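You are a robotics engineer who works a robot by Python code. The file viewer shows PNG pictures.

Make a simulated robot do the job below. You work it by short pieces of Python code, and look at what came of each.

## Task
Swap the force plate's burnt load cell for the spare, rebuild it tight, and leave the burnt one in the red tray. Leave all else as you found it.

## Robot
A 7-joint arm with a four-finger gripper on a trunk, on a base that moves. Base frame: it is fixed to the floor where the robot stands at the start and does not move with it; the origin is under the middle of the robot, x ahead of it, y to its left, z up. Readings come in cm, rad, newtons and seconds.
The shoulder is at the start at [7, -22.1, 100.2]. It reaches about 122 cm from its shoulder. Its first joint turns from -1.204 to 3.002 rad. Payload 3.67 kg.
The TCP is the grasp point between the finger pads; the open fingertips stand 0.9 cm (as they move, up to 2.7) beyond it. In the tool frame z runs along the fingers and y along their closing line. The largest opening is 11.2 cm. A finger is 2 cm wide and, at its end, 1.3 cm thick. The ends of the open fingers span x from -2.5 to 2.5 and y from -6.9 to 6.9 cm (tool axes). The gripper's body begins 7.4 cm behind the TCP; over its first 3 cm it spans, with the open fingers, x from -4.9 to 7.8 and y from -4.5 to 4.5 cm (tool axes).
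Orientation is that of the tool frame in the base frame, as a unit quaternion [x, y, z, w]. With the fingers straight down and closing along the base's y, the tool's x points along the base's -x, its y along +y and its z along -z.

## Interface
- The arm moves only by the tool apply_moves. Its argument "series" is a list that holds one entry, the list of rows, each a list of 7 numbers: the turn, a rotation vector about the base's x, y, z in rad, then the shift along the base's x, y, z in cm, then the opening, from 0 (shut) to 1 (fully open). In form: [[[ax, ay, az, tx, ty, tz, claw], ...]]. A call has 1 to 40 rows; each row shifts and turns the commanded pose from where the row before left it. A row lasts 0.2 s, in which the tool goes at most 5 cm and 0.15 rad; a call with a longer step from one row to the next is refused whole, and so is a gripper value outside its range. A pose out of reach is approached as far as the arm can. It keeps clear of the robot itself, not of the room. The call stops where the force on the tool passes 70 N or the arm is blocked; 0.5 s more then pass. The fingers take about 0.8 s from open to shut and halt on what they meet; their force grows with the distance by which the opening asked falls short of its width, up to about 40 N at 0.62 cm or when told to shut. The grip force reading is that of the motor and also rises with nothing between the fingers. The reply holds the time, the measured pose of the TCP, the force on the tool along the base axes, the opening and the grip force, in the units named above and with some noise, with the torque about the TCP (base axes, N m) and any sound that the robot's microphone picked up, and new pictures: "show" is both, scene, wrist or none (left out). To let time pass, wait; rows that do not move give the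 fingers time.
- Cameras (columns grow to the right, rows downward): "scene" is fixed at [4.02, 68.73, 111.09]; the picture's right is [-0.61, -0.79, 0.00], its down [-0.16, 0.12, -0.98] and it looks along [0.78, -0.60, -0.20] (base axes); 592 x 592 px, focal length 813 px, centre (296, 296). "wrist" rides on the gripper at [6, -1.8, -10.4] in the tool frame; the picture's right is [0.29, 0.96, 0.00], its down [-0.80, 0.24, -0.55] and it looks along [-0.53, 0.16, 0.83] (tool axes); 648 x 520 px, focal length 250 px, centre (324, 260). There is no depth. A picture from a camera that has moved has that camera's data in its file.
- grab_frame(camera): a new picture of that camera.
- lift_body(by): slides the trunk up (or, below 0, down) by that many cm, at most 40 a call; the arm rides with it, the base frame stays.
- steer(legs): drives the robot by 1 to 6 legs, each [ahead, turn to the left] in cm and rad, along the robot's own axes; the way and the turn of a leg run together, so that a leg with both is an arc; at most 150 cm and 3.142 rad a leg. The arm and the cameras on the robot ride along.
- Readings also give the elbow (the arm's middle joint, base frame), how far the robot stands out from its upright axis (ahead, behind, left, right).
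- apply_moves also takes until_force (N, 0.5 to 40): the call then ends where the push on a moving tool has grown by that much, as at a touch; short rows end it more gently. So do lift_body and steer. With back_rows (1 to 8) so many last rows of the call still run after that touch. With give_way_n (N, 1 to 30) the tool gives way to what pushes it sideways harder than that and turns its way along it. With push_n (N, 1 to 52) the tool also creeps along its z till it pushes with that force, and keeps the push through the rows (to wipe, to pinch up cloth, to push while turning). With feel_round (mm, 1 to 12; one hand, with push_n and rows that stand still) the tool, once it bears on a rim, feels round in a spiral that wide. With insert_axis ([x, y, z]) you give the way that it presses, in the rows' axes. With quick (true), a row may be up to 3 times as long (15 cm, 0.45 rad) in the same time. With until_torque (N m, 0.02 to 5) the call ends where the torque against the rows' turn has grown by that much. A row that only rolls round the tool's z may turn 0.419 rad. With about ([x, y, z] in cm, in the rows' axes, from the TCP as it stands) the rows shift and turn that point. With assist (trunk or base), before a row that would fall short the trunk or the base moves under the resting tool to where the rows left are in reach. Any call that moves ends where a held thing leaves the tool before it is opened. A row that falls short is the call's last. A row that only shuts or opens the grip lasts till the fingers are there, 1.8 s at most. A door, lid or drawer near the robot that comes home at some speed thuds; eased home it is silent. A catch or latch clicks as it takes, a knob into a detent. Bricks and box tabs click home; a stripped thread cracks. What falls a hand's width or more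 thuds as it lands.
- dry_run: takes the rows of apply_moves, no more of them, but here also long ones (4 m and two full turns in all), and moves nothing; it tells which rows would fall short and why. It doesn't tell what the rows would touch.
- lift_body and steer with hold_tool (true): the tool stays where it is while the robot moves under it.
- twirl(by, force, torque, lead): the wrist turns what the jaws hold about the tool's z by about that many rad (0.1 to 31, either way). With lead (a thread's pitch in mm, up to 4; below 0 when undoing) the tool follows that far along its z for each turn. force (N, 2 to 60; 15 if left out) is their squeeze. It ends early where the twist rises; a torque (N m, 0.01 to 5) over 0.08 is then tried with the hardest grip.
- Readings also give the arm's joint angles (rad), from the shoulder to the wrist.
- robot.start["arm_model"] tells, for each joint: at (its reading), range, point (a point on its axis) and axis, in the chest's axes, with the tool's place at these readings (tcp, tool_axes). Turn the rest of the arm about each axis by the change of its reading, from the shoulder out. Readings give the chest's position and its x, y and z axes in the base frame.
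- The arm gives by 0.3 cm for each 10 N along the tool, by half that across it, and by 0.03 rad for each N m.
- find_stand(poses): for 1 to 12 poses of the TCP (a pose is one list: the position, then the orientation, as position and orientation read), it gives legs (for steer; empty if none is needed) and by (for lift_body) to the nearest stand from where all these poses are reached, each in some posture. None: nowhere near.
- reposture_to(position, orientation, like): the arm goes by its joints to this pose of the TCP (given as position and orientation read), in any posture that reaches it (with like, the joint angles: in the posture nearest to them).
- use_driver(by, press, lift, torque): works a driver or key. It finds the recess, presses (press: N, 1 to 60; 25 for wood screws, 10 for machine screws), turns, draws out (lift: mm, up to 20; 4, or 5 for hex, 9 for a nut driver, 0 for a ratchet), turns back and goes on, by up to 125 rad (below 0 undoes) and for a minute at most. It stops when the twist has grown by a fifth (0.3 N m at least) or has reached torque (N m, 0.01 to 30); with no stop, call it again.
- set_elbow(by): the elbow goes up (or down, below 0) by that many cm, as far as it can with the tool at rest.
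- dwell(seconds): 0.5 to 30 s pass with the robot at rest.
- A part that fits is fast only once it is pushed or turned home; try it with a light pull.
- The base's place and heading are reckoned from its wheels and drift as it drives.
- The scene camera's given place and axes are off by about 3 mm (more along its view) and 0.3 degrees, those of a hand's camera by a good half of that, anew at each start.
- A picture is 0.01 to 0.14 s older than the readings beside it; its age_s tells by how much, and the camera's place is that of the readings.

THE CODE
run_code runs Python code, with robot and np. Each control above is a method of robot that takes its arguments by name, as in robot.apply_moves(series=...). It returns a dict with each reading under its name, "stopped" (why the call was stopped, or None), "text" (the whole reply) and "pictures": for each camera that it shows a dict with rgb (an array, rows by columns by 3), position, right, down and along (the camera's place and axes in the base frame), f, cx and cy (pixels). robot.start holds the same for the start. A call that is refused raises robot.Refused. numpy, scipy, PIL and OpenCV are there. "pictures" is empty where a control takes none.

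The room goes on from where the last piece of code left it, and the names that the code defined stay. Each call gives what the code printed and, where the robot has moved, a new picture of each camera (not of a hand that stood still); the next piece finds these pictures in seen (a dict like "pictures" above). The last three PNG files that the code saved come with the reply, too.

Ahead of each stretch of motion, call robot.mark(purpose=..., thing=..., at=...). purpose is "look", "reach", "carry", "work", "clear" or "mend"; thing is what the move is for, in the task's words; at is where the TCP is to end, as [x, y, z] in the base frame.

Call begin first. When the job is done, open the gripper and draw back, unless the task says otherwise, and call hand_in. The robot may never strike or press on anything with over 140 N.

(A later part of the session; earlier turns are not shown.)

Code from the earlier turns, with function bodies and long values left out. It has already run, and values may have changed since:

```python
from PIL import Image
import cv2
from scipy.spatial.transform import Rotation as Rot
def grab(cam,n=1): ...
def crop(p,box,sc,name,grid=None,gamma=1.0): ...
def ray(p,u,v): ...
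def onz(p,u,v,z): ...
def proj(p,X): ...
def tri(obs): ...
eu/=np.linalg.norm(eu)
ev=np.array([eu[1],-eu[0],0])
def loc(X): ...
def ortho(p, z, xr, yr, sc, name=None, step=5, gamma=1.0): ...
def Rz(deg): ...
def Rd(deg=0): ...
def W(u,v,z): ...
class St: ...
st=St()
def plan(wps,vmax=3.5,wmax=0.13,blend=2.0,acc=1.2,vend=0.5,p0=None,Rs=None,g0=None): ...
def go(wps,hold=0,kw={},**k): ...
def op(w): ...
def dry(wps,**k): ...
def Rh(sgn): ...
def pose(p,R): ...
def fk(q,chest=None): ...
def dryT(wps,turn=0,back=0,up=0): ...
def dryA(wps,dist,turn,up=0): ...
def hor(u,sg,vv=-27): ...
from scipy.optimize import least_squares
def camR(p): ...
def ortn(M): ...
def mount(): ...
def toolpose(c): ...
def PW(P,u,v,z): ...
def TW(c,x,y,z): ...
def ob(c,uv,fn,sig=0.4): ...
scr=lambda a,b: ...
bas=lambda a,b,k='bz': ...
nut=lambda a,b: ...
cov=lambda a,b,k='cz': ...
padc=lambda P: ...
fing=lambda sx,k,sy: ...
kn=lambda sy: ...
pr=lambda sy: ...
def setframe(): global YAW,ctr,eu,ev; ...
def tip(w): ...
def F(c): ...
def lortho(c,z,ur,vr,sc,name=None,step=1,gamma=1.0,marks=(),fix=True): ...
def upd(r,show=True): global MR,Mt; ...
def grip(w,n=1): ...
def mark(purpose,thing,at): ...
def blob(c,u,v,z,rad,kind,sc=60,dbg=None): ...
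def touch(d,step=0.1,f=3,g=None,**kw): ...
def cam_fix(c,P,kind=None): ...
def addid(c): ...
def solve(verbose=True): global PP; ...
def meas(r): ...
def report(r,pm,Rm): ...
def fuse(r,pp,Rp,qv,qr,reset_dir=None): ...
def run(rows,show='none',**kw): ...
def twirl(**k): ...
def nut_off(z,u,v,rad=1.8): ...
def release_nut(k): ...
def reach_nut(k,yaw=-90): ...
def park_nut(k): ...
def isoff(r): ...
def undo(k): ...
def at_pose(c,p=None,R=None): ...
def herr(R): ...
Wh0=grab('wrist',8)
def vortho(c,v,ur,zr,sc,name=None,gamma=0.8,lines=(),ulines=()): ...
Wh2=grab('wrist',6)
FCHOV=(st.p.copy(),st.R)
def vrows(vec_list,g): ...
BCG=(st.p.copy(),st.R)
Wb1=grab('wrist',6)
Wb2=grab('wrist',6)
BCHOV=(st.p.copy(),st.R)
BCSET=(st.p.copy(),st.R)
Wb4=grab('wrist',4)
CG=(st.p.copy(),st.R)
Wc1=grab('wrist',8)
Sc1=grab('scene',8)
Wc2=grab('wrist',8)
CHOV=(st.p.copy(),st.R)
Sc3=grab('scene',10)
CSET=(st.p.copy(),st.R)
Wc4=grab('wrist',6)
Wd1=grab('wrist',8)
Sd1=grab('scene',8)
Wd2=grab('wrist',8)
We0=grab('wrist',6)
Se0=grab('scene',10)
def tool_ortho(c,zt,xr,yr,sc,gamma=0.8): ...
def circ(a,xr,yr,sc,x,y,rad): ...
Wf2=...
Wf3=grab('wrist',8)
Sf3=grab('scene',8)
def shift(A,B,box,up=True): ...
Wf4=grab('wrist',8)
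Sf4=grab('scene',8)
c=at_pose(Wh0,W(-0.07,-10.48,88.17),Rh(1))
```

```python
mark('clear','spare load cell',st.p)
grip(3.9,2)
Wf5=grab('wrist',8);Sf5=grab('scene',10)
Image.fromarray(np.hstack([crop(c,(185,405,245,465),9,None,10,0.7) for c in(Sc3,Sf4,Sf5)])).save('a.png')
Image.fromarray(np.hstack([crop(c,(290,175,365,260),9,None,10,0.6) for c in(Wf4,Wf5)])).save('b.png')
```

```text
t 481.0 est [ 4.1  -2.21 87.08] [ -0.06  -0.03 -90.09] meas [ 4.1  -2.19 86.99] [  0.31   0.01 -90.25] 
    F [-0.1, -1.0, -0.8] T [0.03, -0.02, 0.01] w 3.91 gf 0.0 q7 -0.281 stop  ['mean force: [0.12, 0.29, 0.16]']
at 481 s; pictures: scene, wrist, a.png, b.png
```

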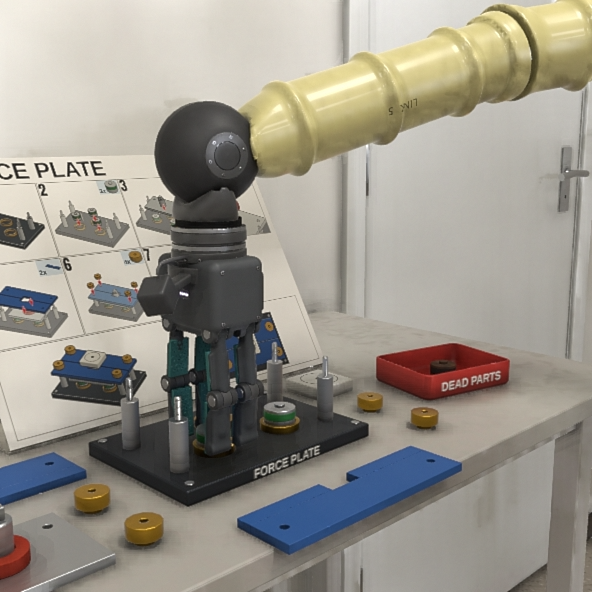

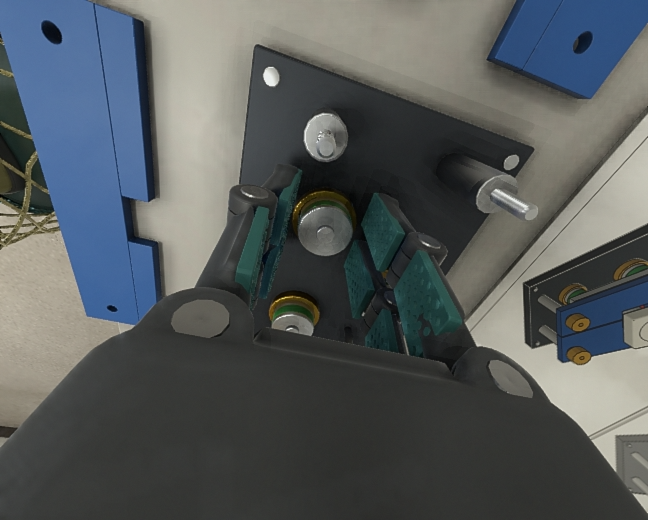

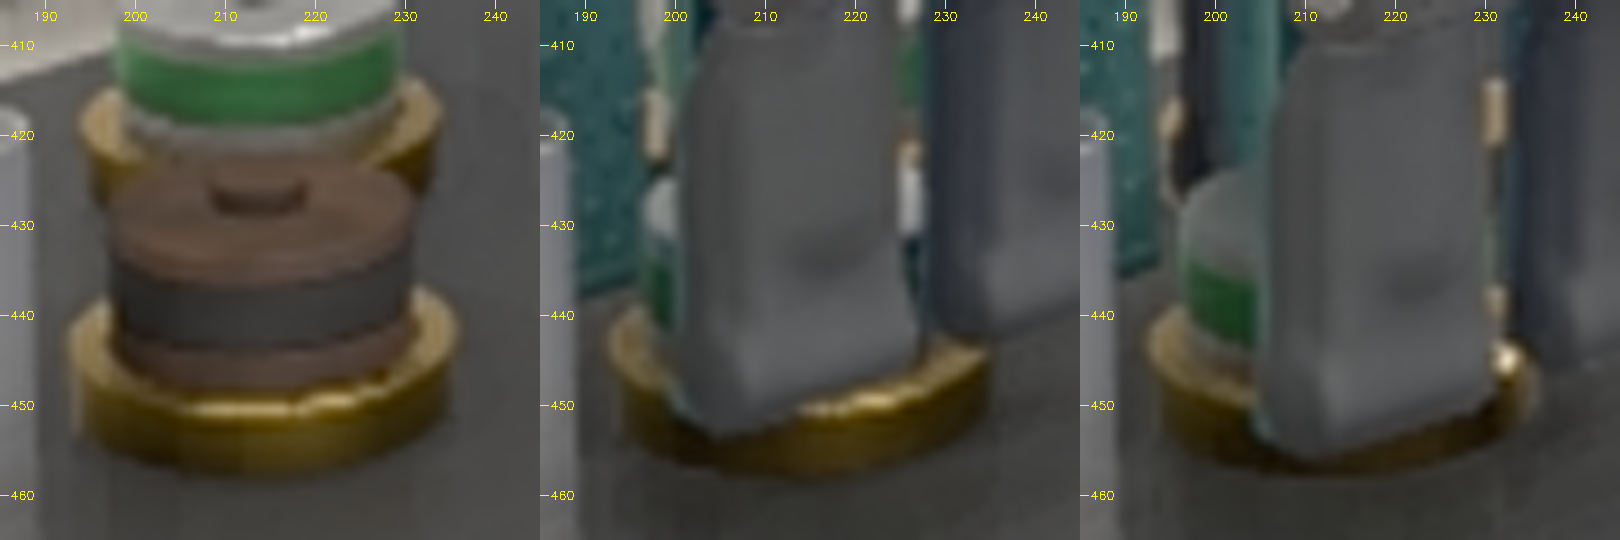

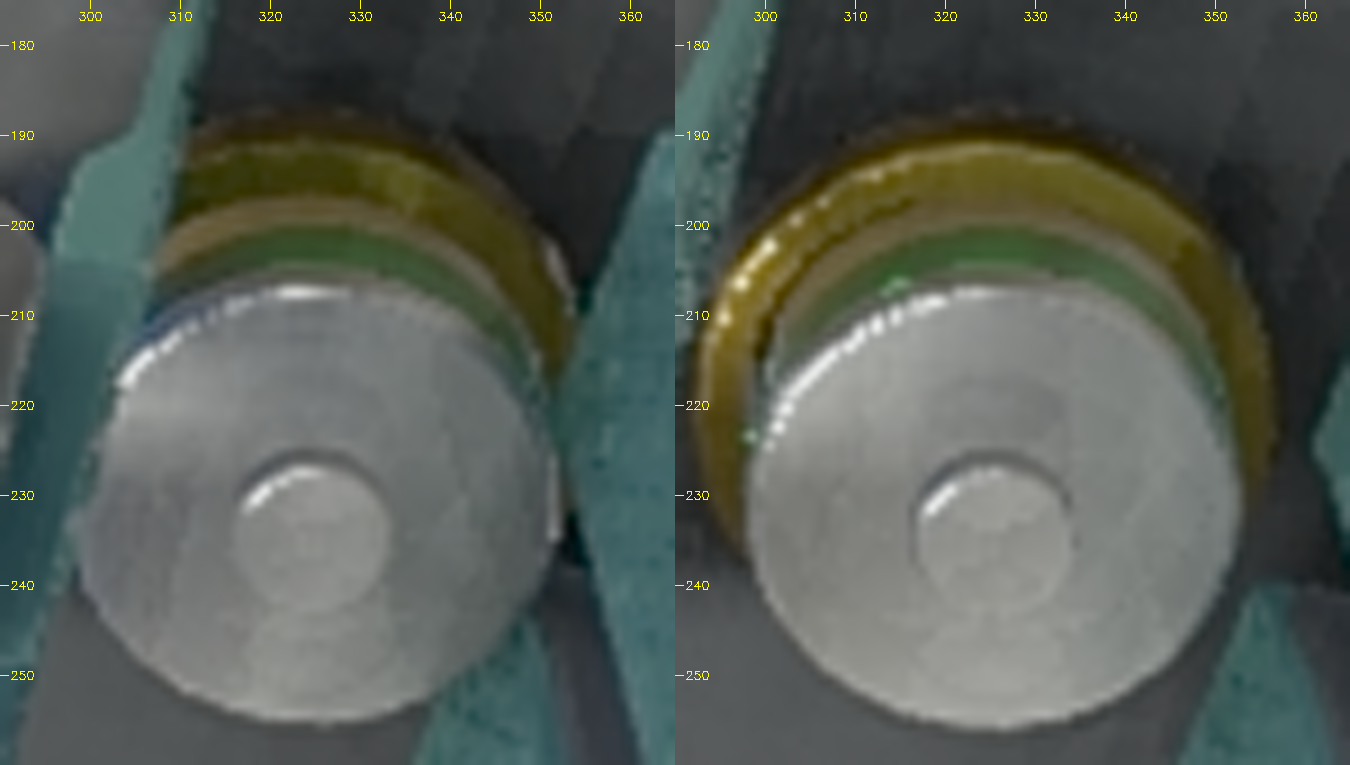

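```python
mark('reach','carrier plate post',CSET[0])
l=loc(st.p); cl=loc(CSET[0])
r=go([(W(l[0],l[1],95),None,None),(W(cl[0],cl[1],95),CSET[1],op(3.4)),(W(cl[0],cl[1],86.92),None,None)],blend=1.8,vmax=3.5,vend=0.35)
Wg0=grab('wrist',8);Sg0=grab('scene',12)
Image.fromarray(np.hstack([crop(c,(185,395,245,465),12,None,10,0.6) for c in(Sc3,Sg0)])).save('a.png')
ims=[tool_ortho(c,4.13,(-7,8),(-6,6),50) for c in(Wc4,Wg0)]
Image.fromarray(np.hstack(ims)).save('b.png')
```

```text
t 484.3 est [26.05 -6.56 86.92] [ -0.04   0.02 -89.94] meas [26.11 -6.67 86.92] [ -0.01   0.25 -89.95] 
    F [-0.5, 0.8, -0.1] T [-0.02, -0.04, 0.02] w 3.42 gf 0.1 q7 -0.271 stop  []
at 484 s; pictures: scene, wrist, a.png, b.png
```

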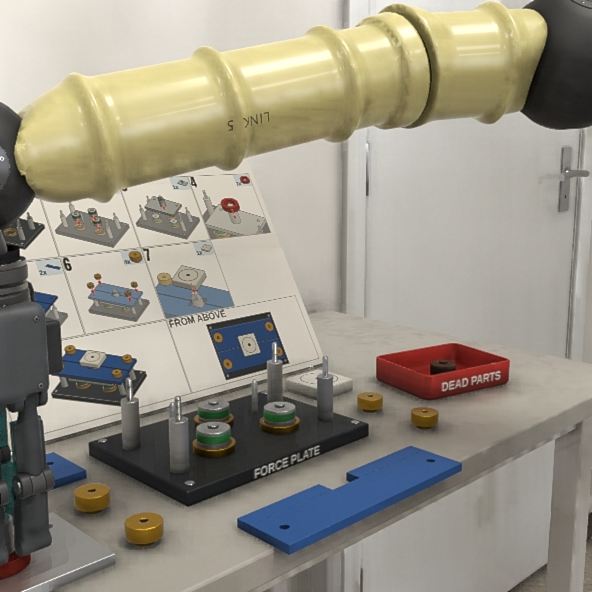

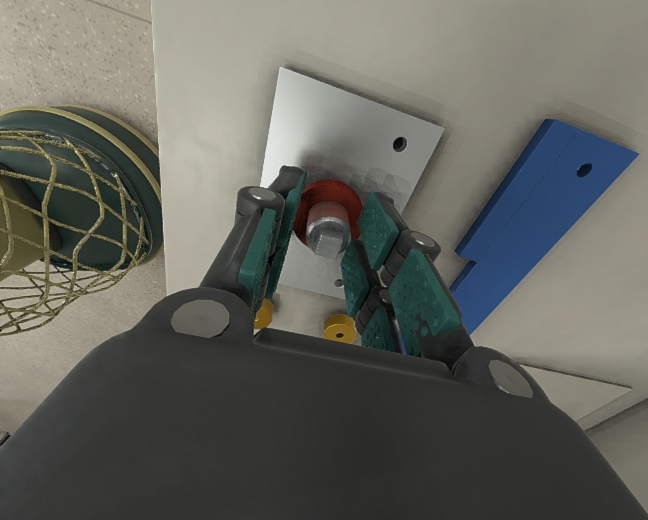

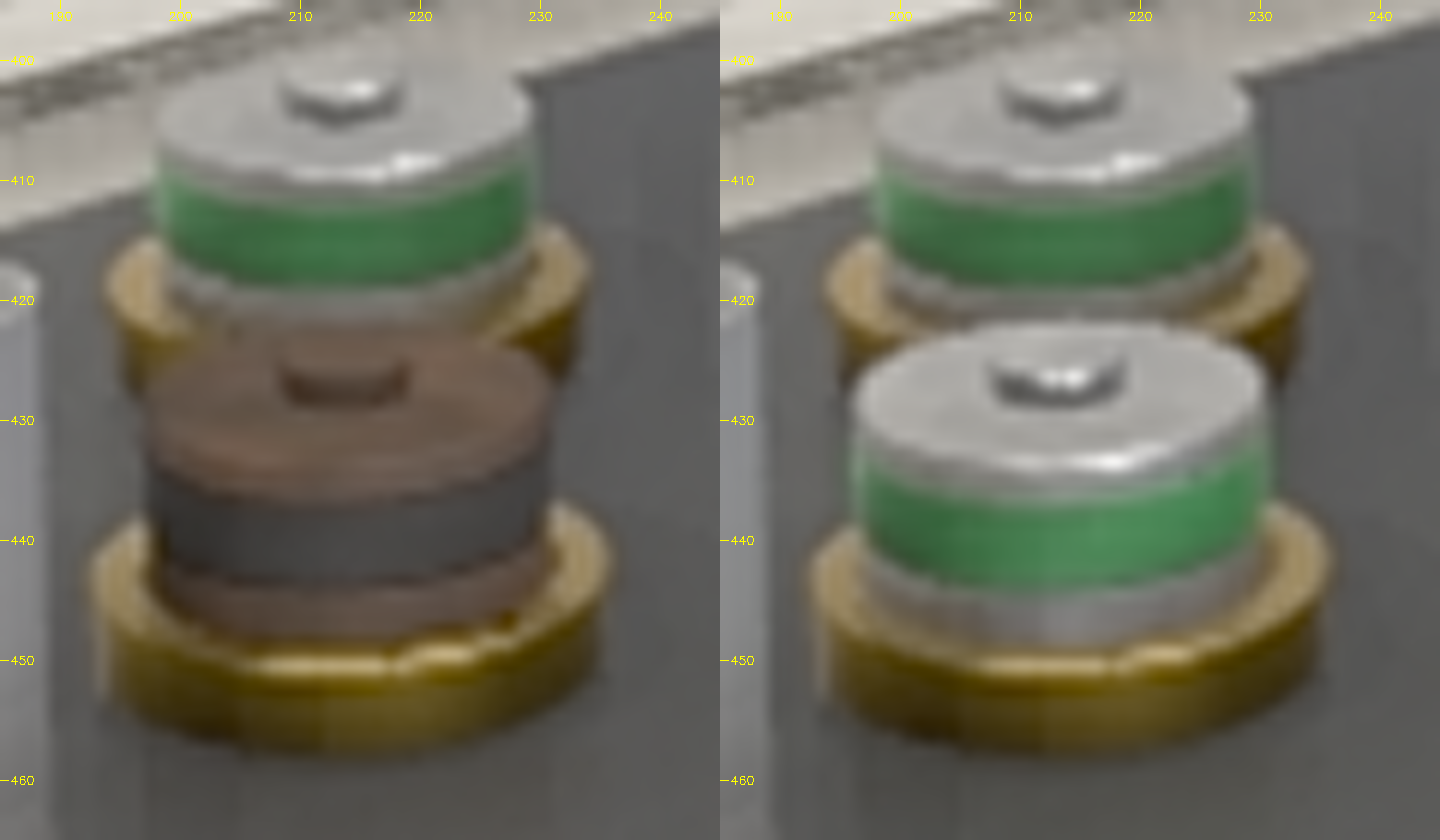

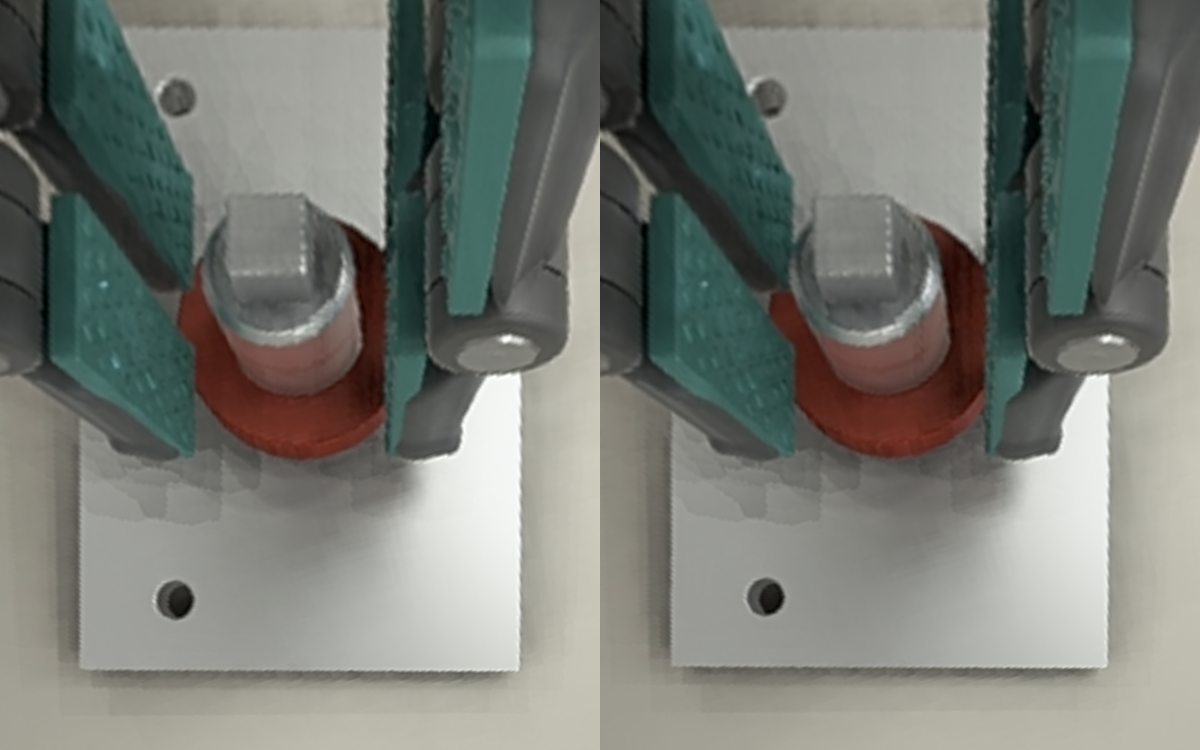

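```python
run([[0,0,0,*map(float,0.19*ev-0.02*eu),op(2.9)]])
grip(0,1)
Wg1=grab('wrist',8)
mark('carry','carrier plate with red ring',CG[0])
l=loc(st.p)
r=go([(W(l[0],l[1],96.8),None,None),(W(0.01,0.0,96.8),CHOV[1],None),(W(0.01,0.0,92.3),None,None)],blend=1.8,vmax=3.2,vend=0.35)
Wg2=grab('wrist',8);Sg2=grab('scene',10)
def overlay(a,b):
    a=a.astype(float).mean(2);b=b.astype(float).mean(2); return np.clip(np.stack([a,b,b],-1),0,255).astype(np.uint8)
ims=[tool_ortho(c,4.13,(-3,8),(-6,6),60) for c in(Wc1,Wg2)]
Image.fromarray(np.hstack([ims[1],overlay(*ims)])).save('a.png')
crop(Sg2,(130,330,340,470),7,'b.png',20,0.8);
```

```text
t 485.0 est [26.03 -6.39 86.91] [ -0.03   0.04 -89.94] meas [26.03 -6.45 86.88] [  0.02   0.18 -89.92] 
    F [-0.2, 0.0, -0.4] T [-0.01, 0.0, 0.01] w 2.89 gf 0.2 q7 -0.274 stop  []
t 485.6 est [26.03 -6.4  86.9 ] [ -0.03   0.05 -89.93] meas [26.04 -6.44 86.87] [  0.02   0.18 -89.92] 
    F [0.3, -0.8, 1.1] T [-0.02, -0.02, 0.03] w 2.15 gf 39.8 q7 -0.274 stop  ['mean force: [-0.33, -0.01, -0.11]']
t 489.2 est [-0.01  0.02 92.34] [ -0.03   0.01 -89.95] meas [-0.07  0.07 92.45] [ -0.02   0.22 -89.92] 
    F [0.2, -0.6, -2.8] T [0.02, 0.03, -0.01] w 2.15 gf 39.8 q7 -0.356 stop  []
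at 489 s; pictures: scene, wrist, a.png, b.png
```

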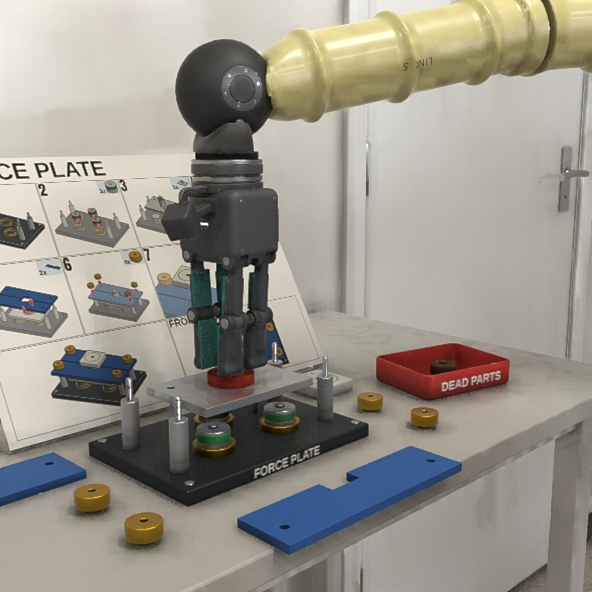

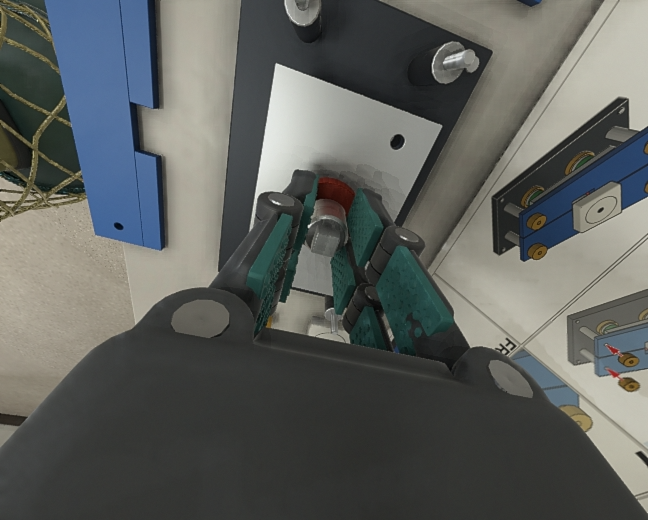

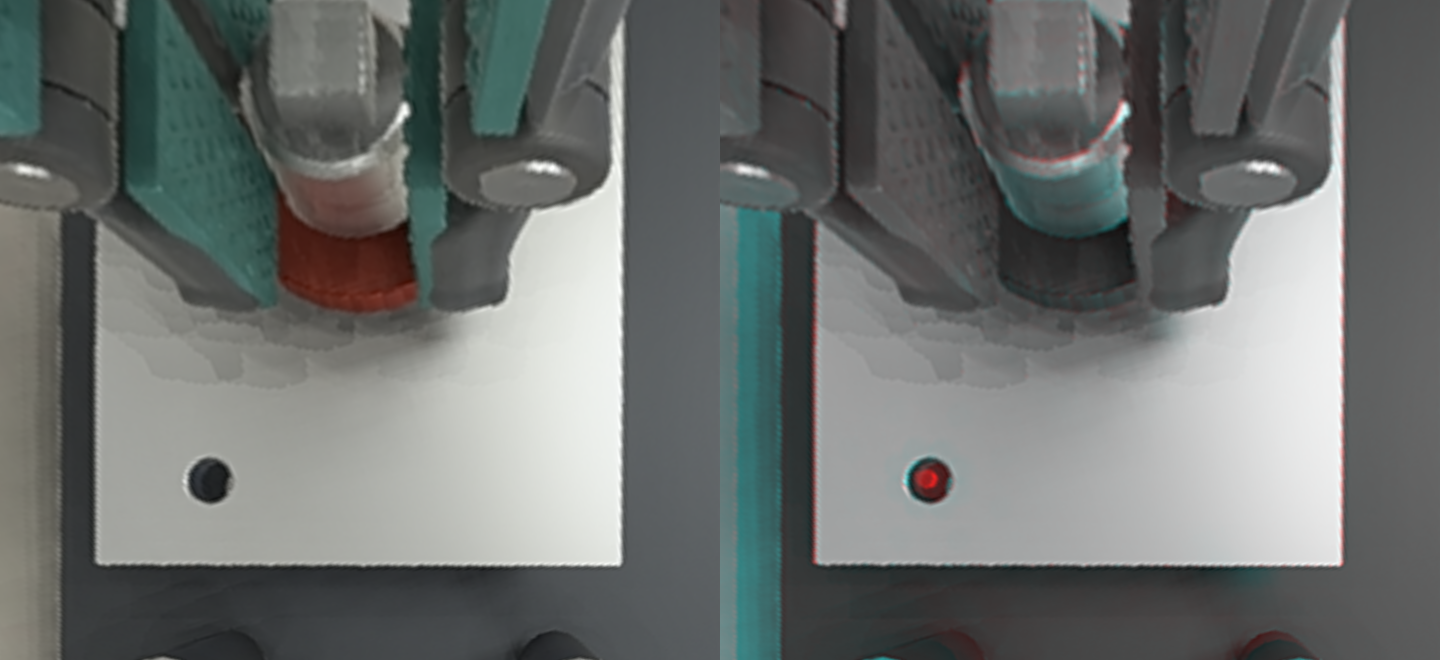

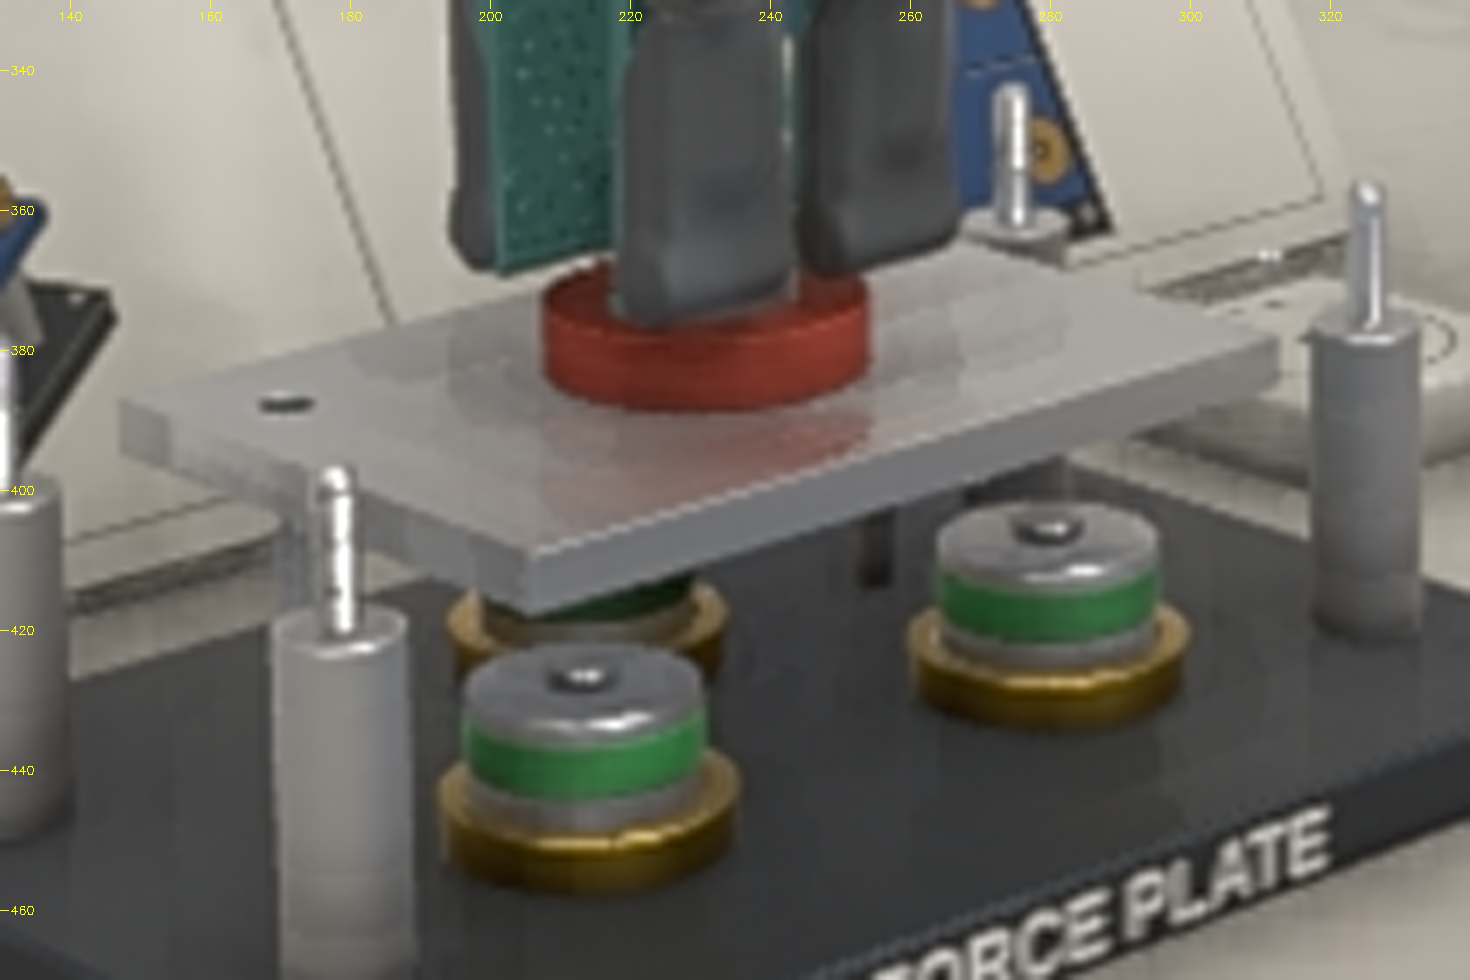

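```python
def match(cref,cnew,u,v,z,rad,sc=40):
    a=lortho(cref,z,(u-rad,u+rad),(v-rad,v+rad),sc,step=0).mean(2).astype(np.float32)
    m=0.6
    b=lortho(cnew,z,(u-rad-m,u+rad+m),(v-rad-m,v+rad+m),sc,step=0).mean(2).astype(np.float32)
    R=cv2.matchTemplate(b,a,cv2.TM_CCOEFF_NORMED); i,j=np.unravel_index(R.argmax(),R.shape); q=R.max()
    def sub(x,k): 
        if k==0 or k==len(x)-1: return k
        return k+0.5*(x[k-1]-x[k+1])/(x[k-1]-2*x[k]+x[k+1])
    ii=sub(R[:,j],i); jj=sub(R[i,:],j)
    return np.array([-(jj/sc-m),-(ii/sc-m)]),q
def relpose(cref,pref,cnew,feats,pnew=None,tilt=0.15):
    """where the hand really is, taking the reference picture to be at pref"""
    pnew=(st.p,st.R) if pnew is None else pnew
    A=at_pose(cref,*pref);B=at_pose(cnew,*pnew); obs=[]
    for u,v,z,rad in feats:
        d,q=match(A,B,u,v,z,rad); print('   feat',(u,v,z),d,round(float(q),2))
        if q>0.75: obs.append((W(u,v,z),proj(F(B),W(u+d[0],v+d[1],z))))
    def res(x):
        c=F(at_pose(cnew,pnew[0]+x[0]*eu+x[1]*ev+[0,0,x[2]],Rot.from_rotvec(np.radians(x[3]*eu+x[4]*ev+np.array([0,0,x[5]])))*pnew[1]))
        return np.r_[np.concatenate([(proj(c,X)-uv)/0.25 for X,uv in obs]),x[:3]/0.15,x[3:5]/tilt,x[5]/0.3]
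    o=least_squares(res,np.zeros(6)); x=o.x
    print('   true-est du,dv,dz',x[:3],'tilt u,v, yaw deg',x[3:],'sd',np.sqrt(np.diag(np.linalg.inv(o.jac.T@o.jac))),'res',np.abs(o.fun[:-6]).max().round(1))
    return pnew[0]+x[0]*eu+x[1]*ev+[0,0,x[2]],Rot.from_rotvec(np.radians(x[3]*eu+x[4]*ev+np.array([0,0,x[5]])))*pnew[1]
fe=[(8.8,3.6,87.77,0.9),(8.8,-3.6,87.77,0.8),(-8.8,-16.35,82.7,0.8),(1.6,-13.5,82.7,1.2),(-1.6,-13.5,82.7,1.2),(-10.3,-12.8,82.7,1.0)]
p,R=relpose(Wc2,CHOV,Wg2,fe); print(loc(p),loc(CHOV[0]))
p1,R1=relpose(Wc2,CHOV,Wc1,fe,CG); print(loc(p1),loc(CG[0]))
```

```text
feat (8.8, 3.6, 87.77) [ 0.1  -0.11] 0.97
   feat (8.8, -3.6, 87.77) [ 0.07 -0.04] 0.77
   feat (-8.8, -16.35, 82.7) [0.18 0.01] 0.98
   feat (1.6, -13.5, 82.7) [ 0.12 -0.  ] 0.99
   feat (-1.6, -13.5, 82.7) [ 0.14 -0.  ] 0.99
   feat (-10.3, -12.8, 82.7) [ 0.15 -0.02] 0.99
   true-est du,dv,dz [-0.12  0.05  0.12] tilt u,v, yaw deg [-0.06  0.07 -0.04] sd [0.01 0.02 0.02 0.1  0.09 0.04] res 2.0
[-0.13  0.07 92.46] [ 0.02  0.   92.97]
   feat (8.8, 3.6, 87.77) [ 0.09 -0.04] 0.89
   feat (8.8, -3.6, 87.77) [-0.37  0.6 ] 0.56
   feat (-8.8, -16.35, 82.7) [0.2  0.07] 0.97
   feat (1.6, -13.5, 82.7) [0.13 0.05] 0.99
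   feat (-1.6, -13.5, 82.7) [0.16 0.05] 0.99
   feat (-10.3, -12.8, 82.7) [0.2  0.05] 0.99
   true-est du,dv,dz [-0.11  0.01  0.09] tilt u,v, yaw deg [ 0.03 -0.04  0.02] sd [0.01 0.02 0.03 0.13 0.09 0.04] res 0.4
[-0.1   0.02 90.67] [ 0.01  0.01 90.58]
at 489 s; pictures: none, as the robot has not moved
```

```python
rows=vrows([0.03*eu-0.05*ev+np.array([0,0,-0.3])],0)
run(rows+vrows([[0,0,-0.14]]*16,0),until_force=5)
Wg3=grab('wrist',8);Sg3=grab('scene',10)
print('hand vs first grasp px',shift(Sc1,Sg3,(180,220,285,360)))
Image.fromarray(np.vstack([crop(c,(140,370,330,460),7,None,20,0.8) for c in(Sc1,Sg3)])).save('a.png')
```

```text
t 492.4 est [ 0.06  0.08 90.73] [ -0.02   0.02 -89.93] meas [ 0.06  0.08 90.73] [ -0.     0.13 -89.79] 
    F [-1.3, 0.0, -1.1] T [-0.03, 0.02, 0.04] w 2.15 gf 40.4 q7 -0.349 stop stopped in row 13: the force on the tool changed by as much as was asked; the commanded po []
hand vs first grasp px (array([-0.32, -0.7 ]), 0.991)
at 492 s; pictures: scene, wrist, a.png
```

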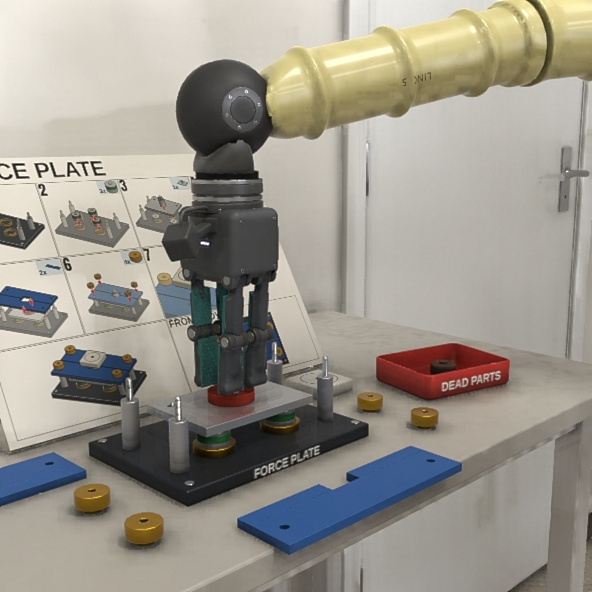

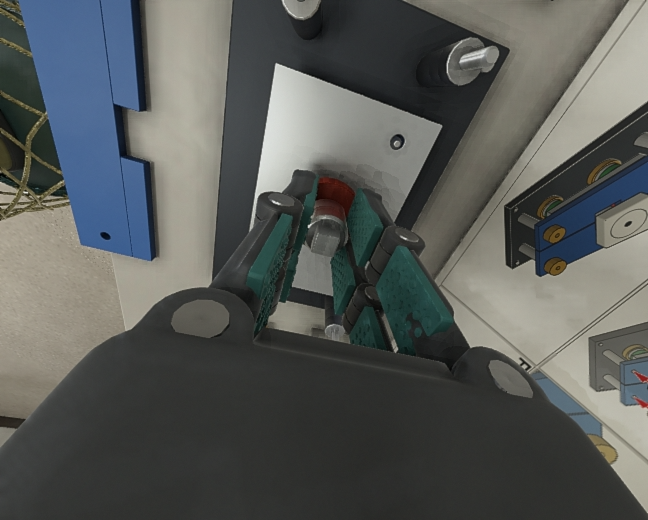

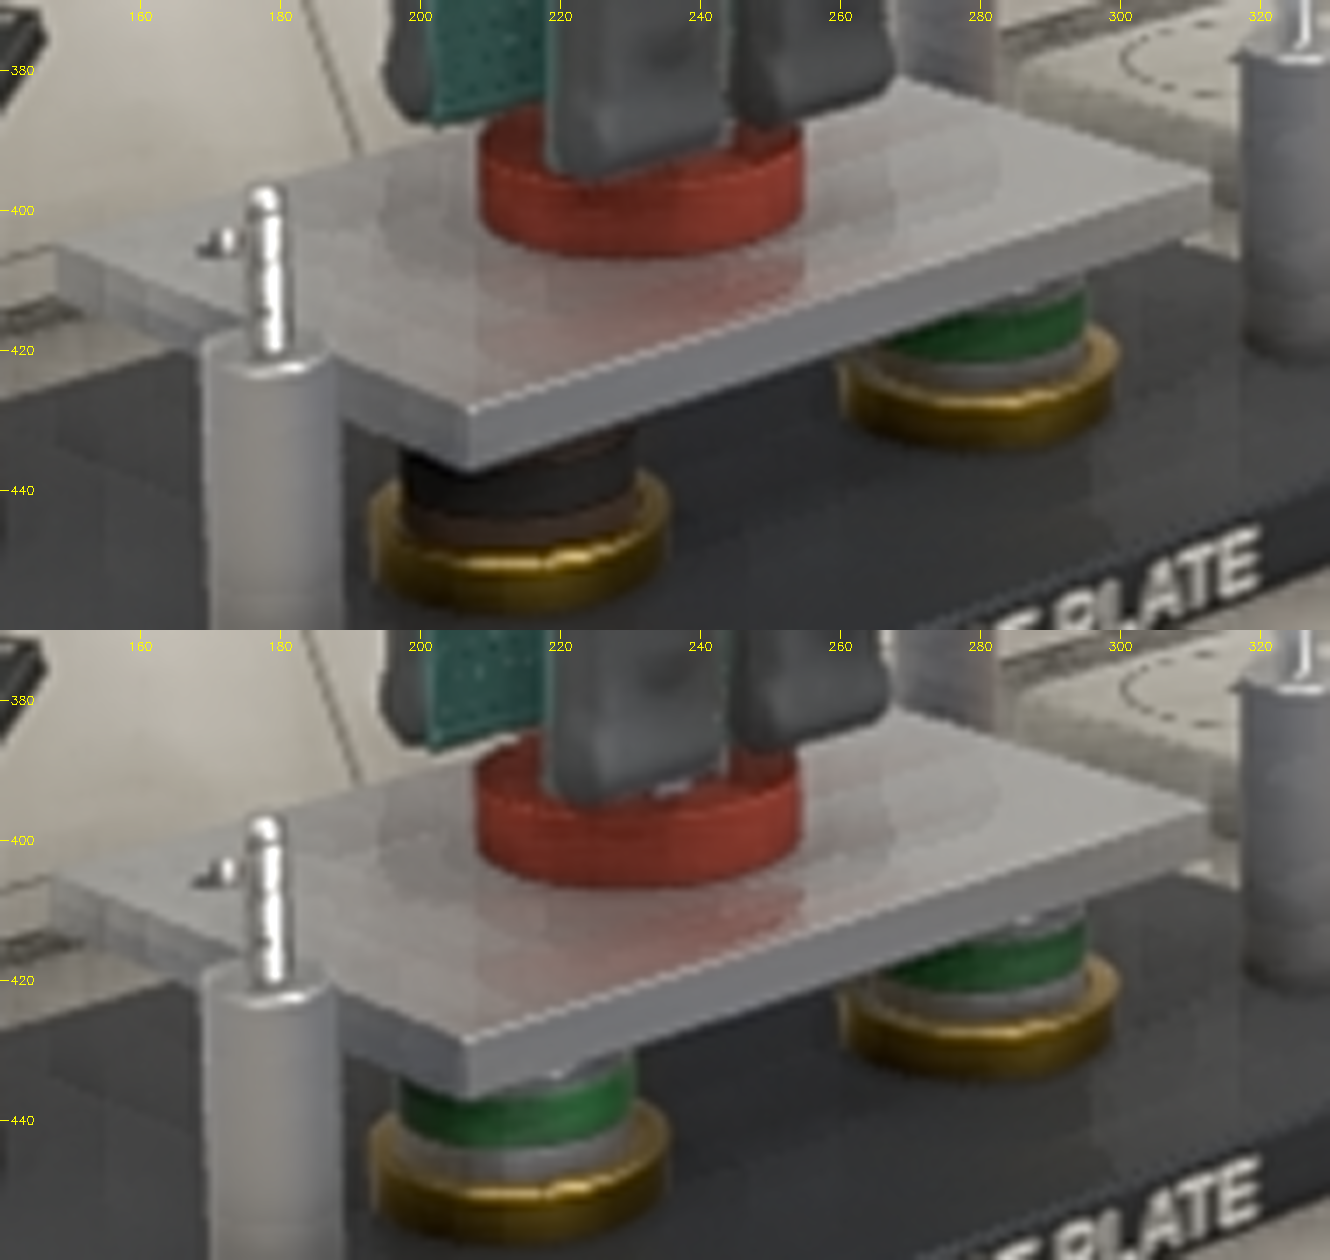

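```python
mark('clear','carrier plate',st.p+[0,0,4])
grip(3.4)
mark('reach','rear cover half',BCSET[0])
l=loc(st.p); bl=loc(BCSET[0])
r=go([(W(l[0],l[1],95.3),None,None),(W(bl[0],bl[1],95),BCSET[1],op(6.9)),(W(bl[0],bl[1],84.68),None,None)],blend=1.8,vmax=3.5,vend=0.35)
Wi0=grab('wrist',8);Si0=grab('scene',10)
ims=[tool_ortho(c,1.95,(-7,10),(-5,5),50) for c in(Wb1,Wb4,Wi0)]
Image.fromarray(np.hstack([ims[2],overlay(ims[0],ims[2]),overlay(ims[1],ims[2])])).save('a.png')
def tmatch(ca,cb,zt,x,y,rad,sc=50,m=0.6):
    a=tool_ortho(ca,zt,(x-rad,x+rad),(y-rad,y+rad),sc).mean(2).astype(np.float32)
    b=tool_ortho(cb,zt,(x-rad-m,x+rad+m),(y-rad-m,y+rad+m),sc).mean(2).astype(np.float32)
    R=cv2.matchTemplate(b,a,cv2.TM_CCOEFF_NORMED); i,j=np.unravel_index(R.argmax(),R.shape)
    def sub(x,k): return k if k in(0,len(x)-1) else k+0.5*(x[k-1]-x[k+1])/(x[k-1]-2*x[k]+x[k+1])
    return np.array([sub(R[:,j],i)/sc-m,-(sub(R[i,:],j)/sc-m)]),round(float(R.max()),2)
print('hole',tmatch(Wb1,Wi0,1.95,-4.2,0.62,0.7),tmatch(Wb2,Wi0,1.95,-4.2,0.62,0.7),'notch',tmatch(Wb2,Wi0,1.95,6.2,-1.35,0.6),tmatch(Wb2,Wi0,1.95,3.0,-1.35,0.5))
```

```text
t 493.0 est [ 0.05  0.11 90.72] [ -0.02   0.04 -89.92] meas [ 0.04  0.13 90.71] [  0.06   0.2  -89.79] 
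    F [-0.3, -0.4, -0.8] T [0.01, -0.01, -0.01] w 3.4 gf 0.1 q7 -0.351 stop  ['mean force: [-0.54, -0.15, -0.39]']
t 496.2 est [19.5   6.01 84.69] [ -0.03  -0.07 -89.9 ] meas [19.57  6.01 84.71] [ -0.16  -0.15 -89.76] 
    F [0.4, 0.2, 0.6] T [0.0, 0.02, 0.02] w 6.82 gf 0.0 q7 -0.501 stop  []
hole (array([-0.06, -0.26]), 0.43) (array([0.14, 0.05]), 0.76) notch (array([0.2 , 0.09]), 0.62) (array([0.58, 0.04]), 0.67)
at 496 s; pictures: scene, wrist, a.png
```

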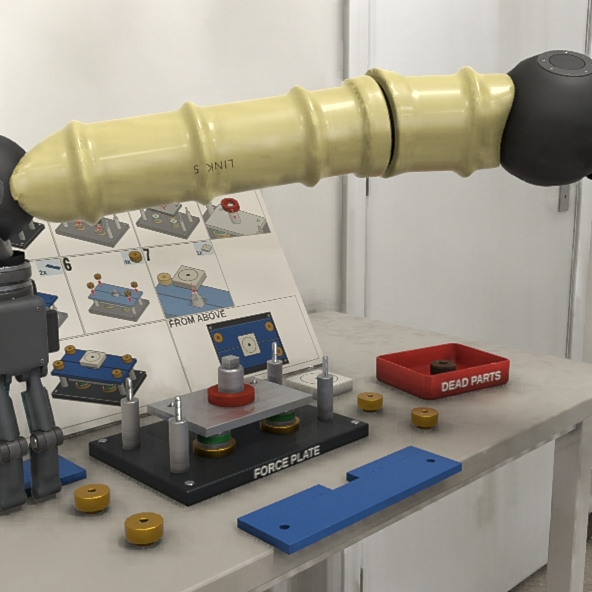

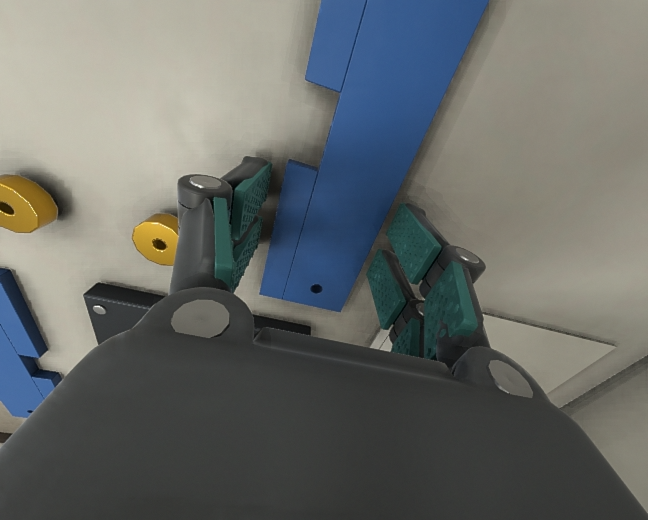

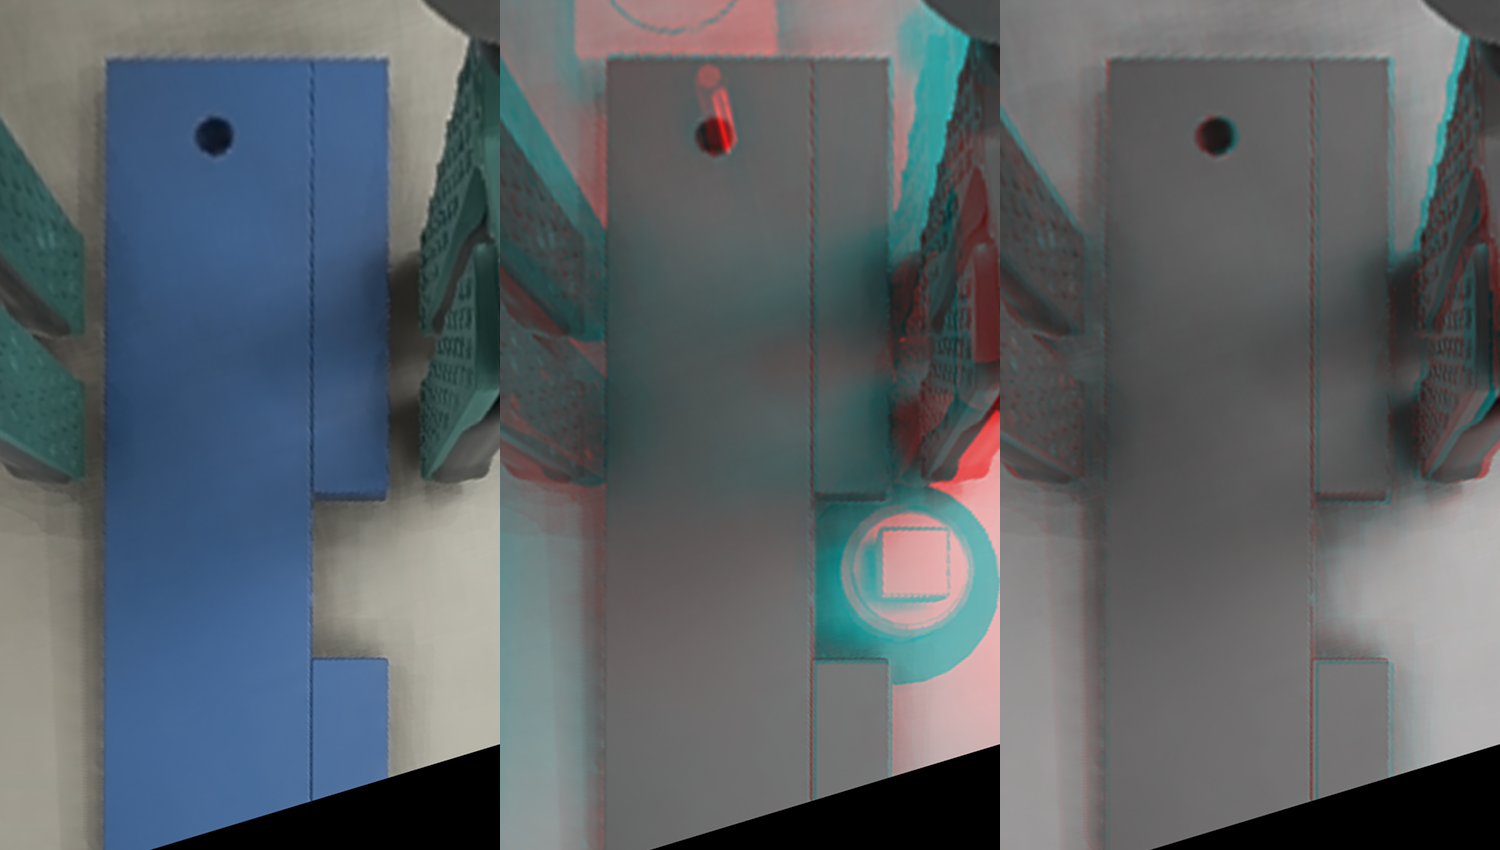

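```python
def tmatch(ca,cb,zt,x,y,rad,sc=50,m=0.6):
    a=tool_ortho(ca,zt,(x-rad,x+rad),(y-rad,y+rad),sc).mean(2).astype(np.float32)
    b=tool_ortho(cb,zt,(x-rad-m,x+rad+m),(y-rad-m,y+rad+m),sc).mean(2).astype(np.float32)
    R=cv2.matchTemplate(b,a,cv2.TM_CCOEFF_NORMED); i,j=np.unravel_index(R.argmax(),R.shape)
    def sub(x,k): return k if k in(0,len(x)-1) else k+0.5*(x[k-1]-x[k+1])/(x[k-1]-2*x[k]+x[k+1])
    return np.array([sub(R[:,j],i)/sc-m,-(sub(R[i,:],j)/sc-m)]),round(float(R.max()),2)
grip(0,1)
mark('carry','rear cover half',BCG[0])
l=loc(st.p); g=loc(BCG[0])
r=go([(W(l[0],l[1],95.0),None,None),(W(g[0],g[1],95.2),BCHOV[1],None),(W(g[0],g[1],93.0),None,None)],blend=1.2,vmax=3.0,vend=0.35)
Wi1=grab('wrist',8);Si1=grab('scene',10)
print('hole in hand',tmatch(Wb2,Wi1,1.95,-4.2,0.7,0.7))
fe=[(0,0,90.65,0.9),(-8.8,-16.35,82.7,0.8),(-1.6,-13.5,82.7,1.2),(-10.3,-12.8,82.7,1.0),(-17,-9.5,83.6,1.6)]
p,R=relpose(Wb2,BCHOV,Wi1,fe); print(loc(p),loc(BCHOV[0]))
p1,R1=relpose(Wb2,BCHOV,Wb1,fe,BCG); print(loc(p1),loc(BCG[0]))
ims=[tool_ortho(c,1.95,(-7,10),(-5,5),50) for c in(Wb2,Wi1)]
Image.fromarray(np.hstack([ims[1],overlay(*ims)])).save('a.png')
crop(Si1,(90,300,330,420),6,'b.png',20,0.8);
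```

```text
t 497.5 est [19.53  6.   84.7 ] [ -0.04  -0.07 -89.89] meas [19.59  5.98 84.72] [ -0.17  -0.13 -89.75] 
    F [0.8, -0.4, 0.2] T [0.04, 0.0, 0.0] w 5.72 gf 39.5 q7 -0.501 stop  ['mean force: [0.0, 0.12, 0.67]']
t 501.0 est [-4.61  2.94 92.94] [ -0.01  -0.03 -89.93] meas [-4.64  2.88 92.84] [ -0.16  -0.28 -89.8 ] 
    F [-0.2, -0.1, -0.9] T [-0.07, 0.04, -0.01] w 5.72 gf 40.0 q7 -0.419 stop  []
hole in hand (array([ 0.1 , -0.03]), 0.87)
   feat (0, 0, 90.65) [ 0.21 -0.  ] 0.97
   feat (-8.8, -16.35, 82.7) [ 0.1  -0.16] 0.99
   feat (-1.6, -13.5, 82.7) [ 0.14 -0.14] 0.99
   feat (-10.3, -12.8, 82.7) [ 0.1  -0.12] 0.99
   feat (-17, -9.5, 83.6) [ 0.06 -0.09] 0.91
   true-est du,dv,dz [-0.22 -0.01 -0.1 ] tilt u,v, yaw deg [-0.2   0.07 -0.08] sd [0.01 0.01 0.05 0.1  0.07 0.05] res 1.0
[-4.83  2.93 92.84] [-4.58  2.97 93.97]
   feat (0, 0, 90.65) [ 0.05 -0.1 ] 0.94
   feat (-8.8, -16.35, 82.7) [ 0.04 -0.11] 0.99
   feat (-1.6, -13.5, 82.7) [ 0.05 -0.09] 0.97
   feat (-10.3, -12.8, 82.7) [ 0.05 -0.1 ] 0.99
   feat (-17, -9.5, 83.6) [ 0.06 -0.13] 0.93
   true-est du,dv,dz [-0.05  0.1   0.02] tilt u,v, yaw deg [-0.04  0.07  0.04] sd [0.01 0.01 0.05 0.09 0.06 0.04] res 0.8
[-4.64  3.09 90.41] [-4.59  2.99 90.38]
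at 501 s; pictures: scene, wrist, a.png, b.png
```

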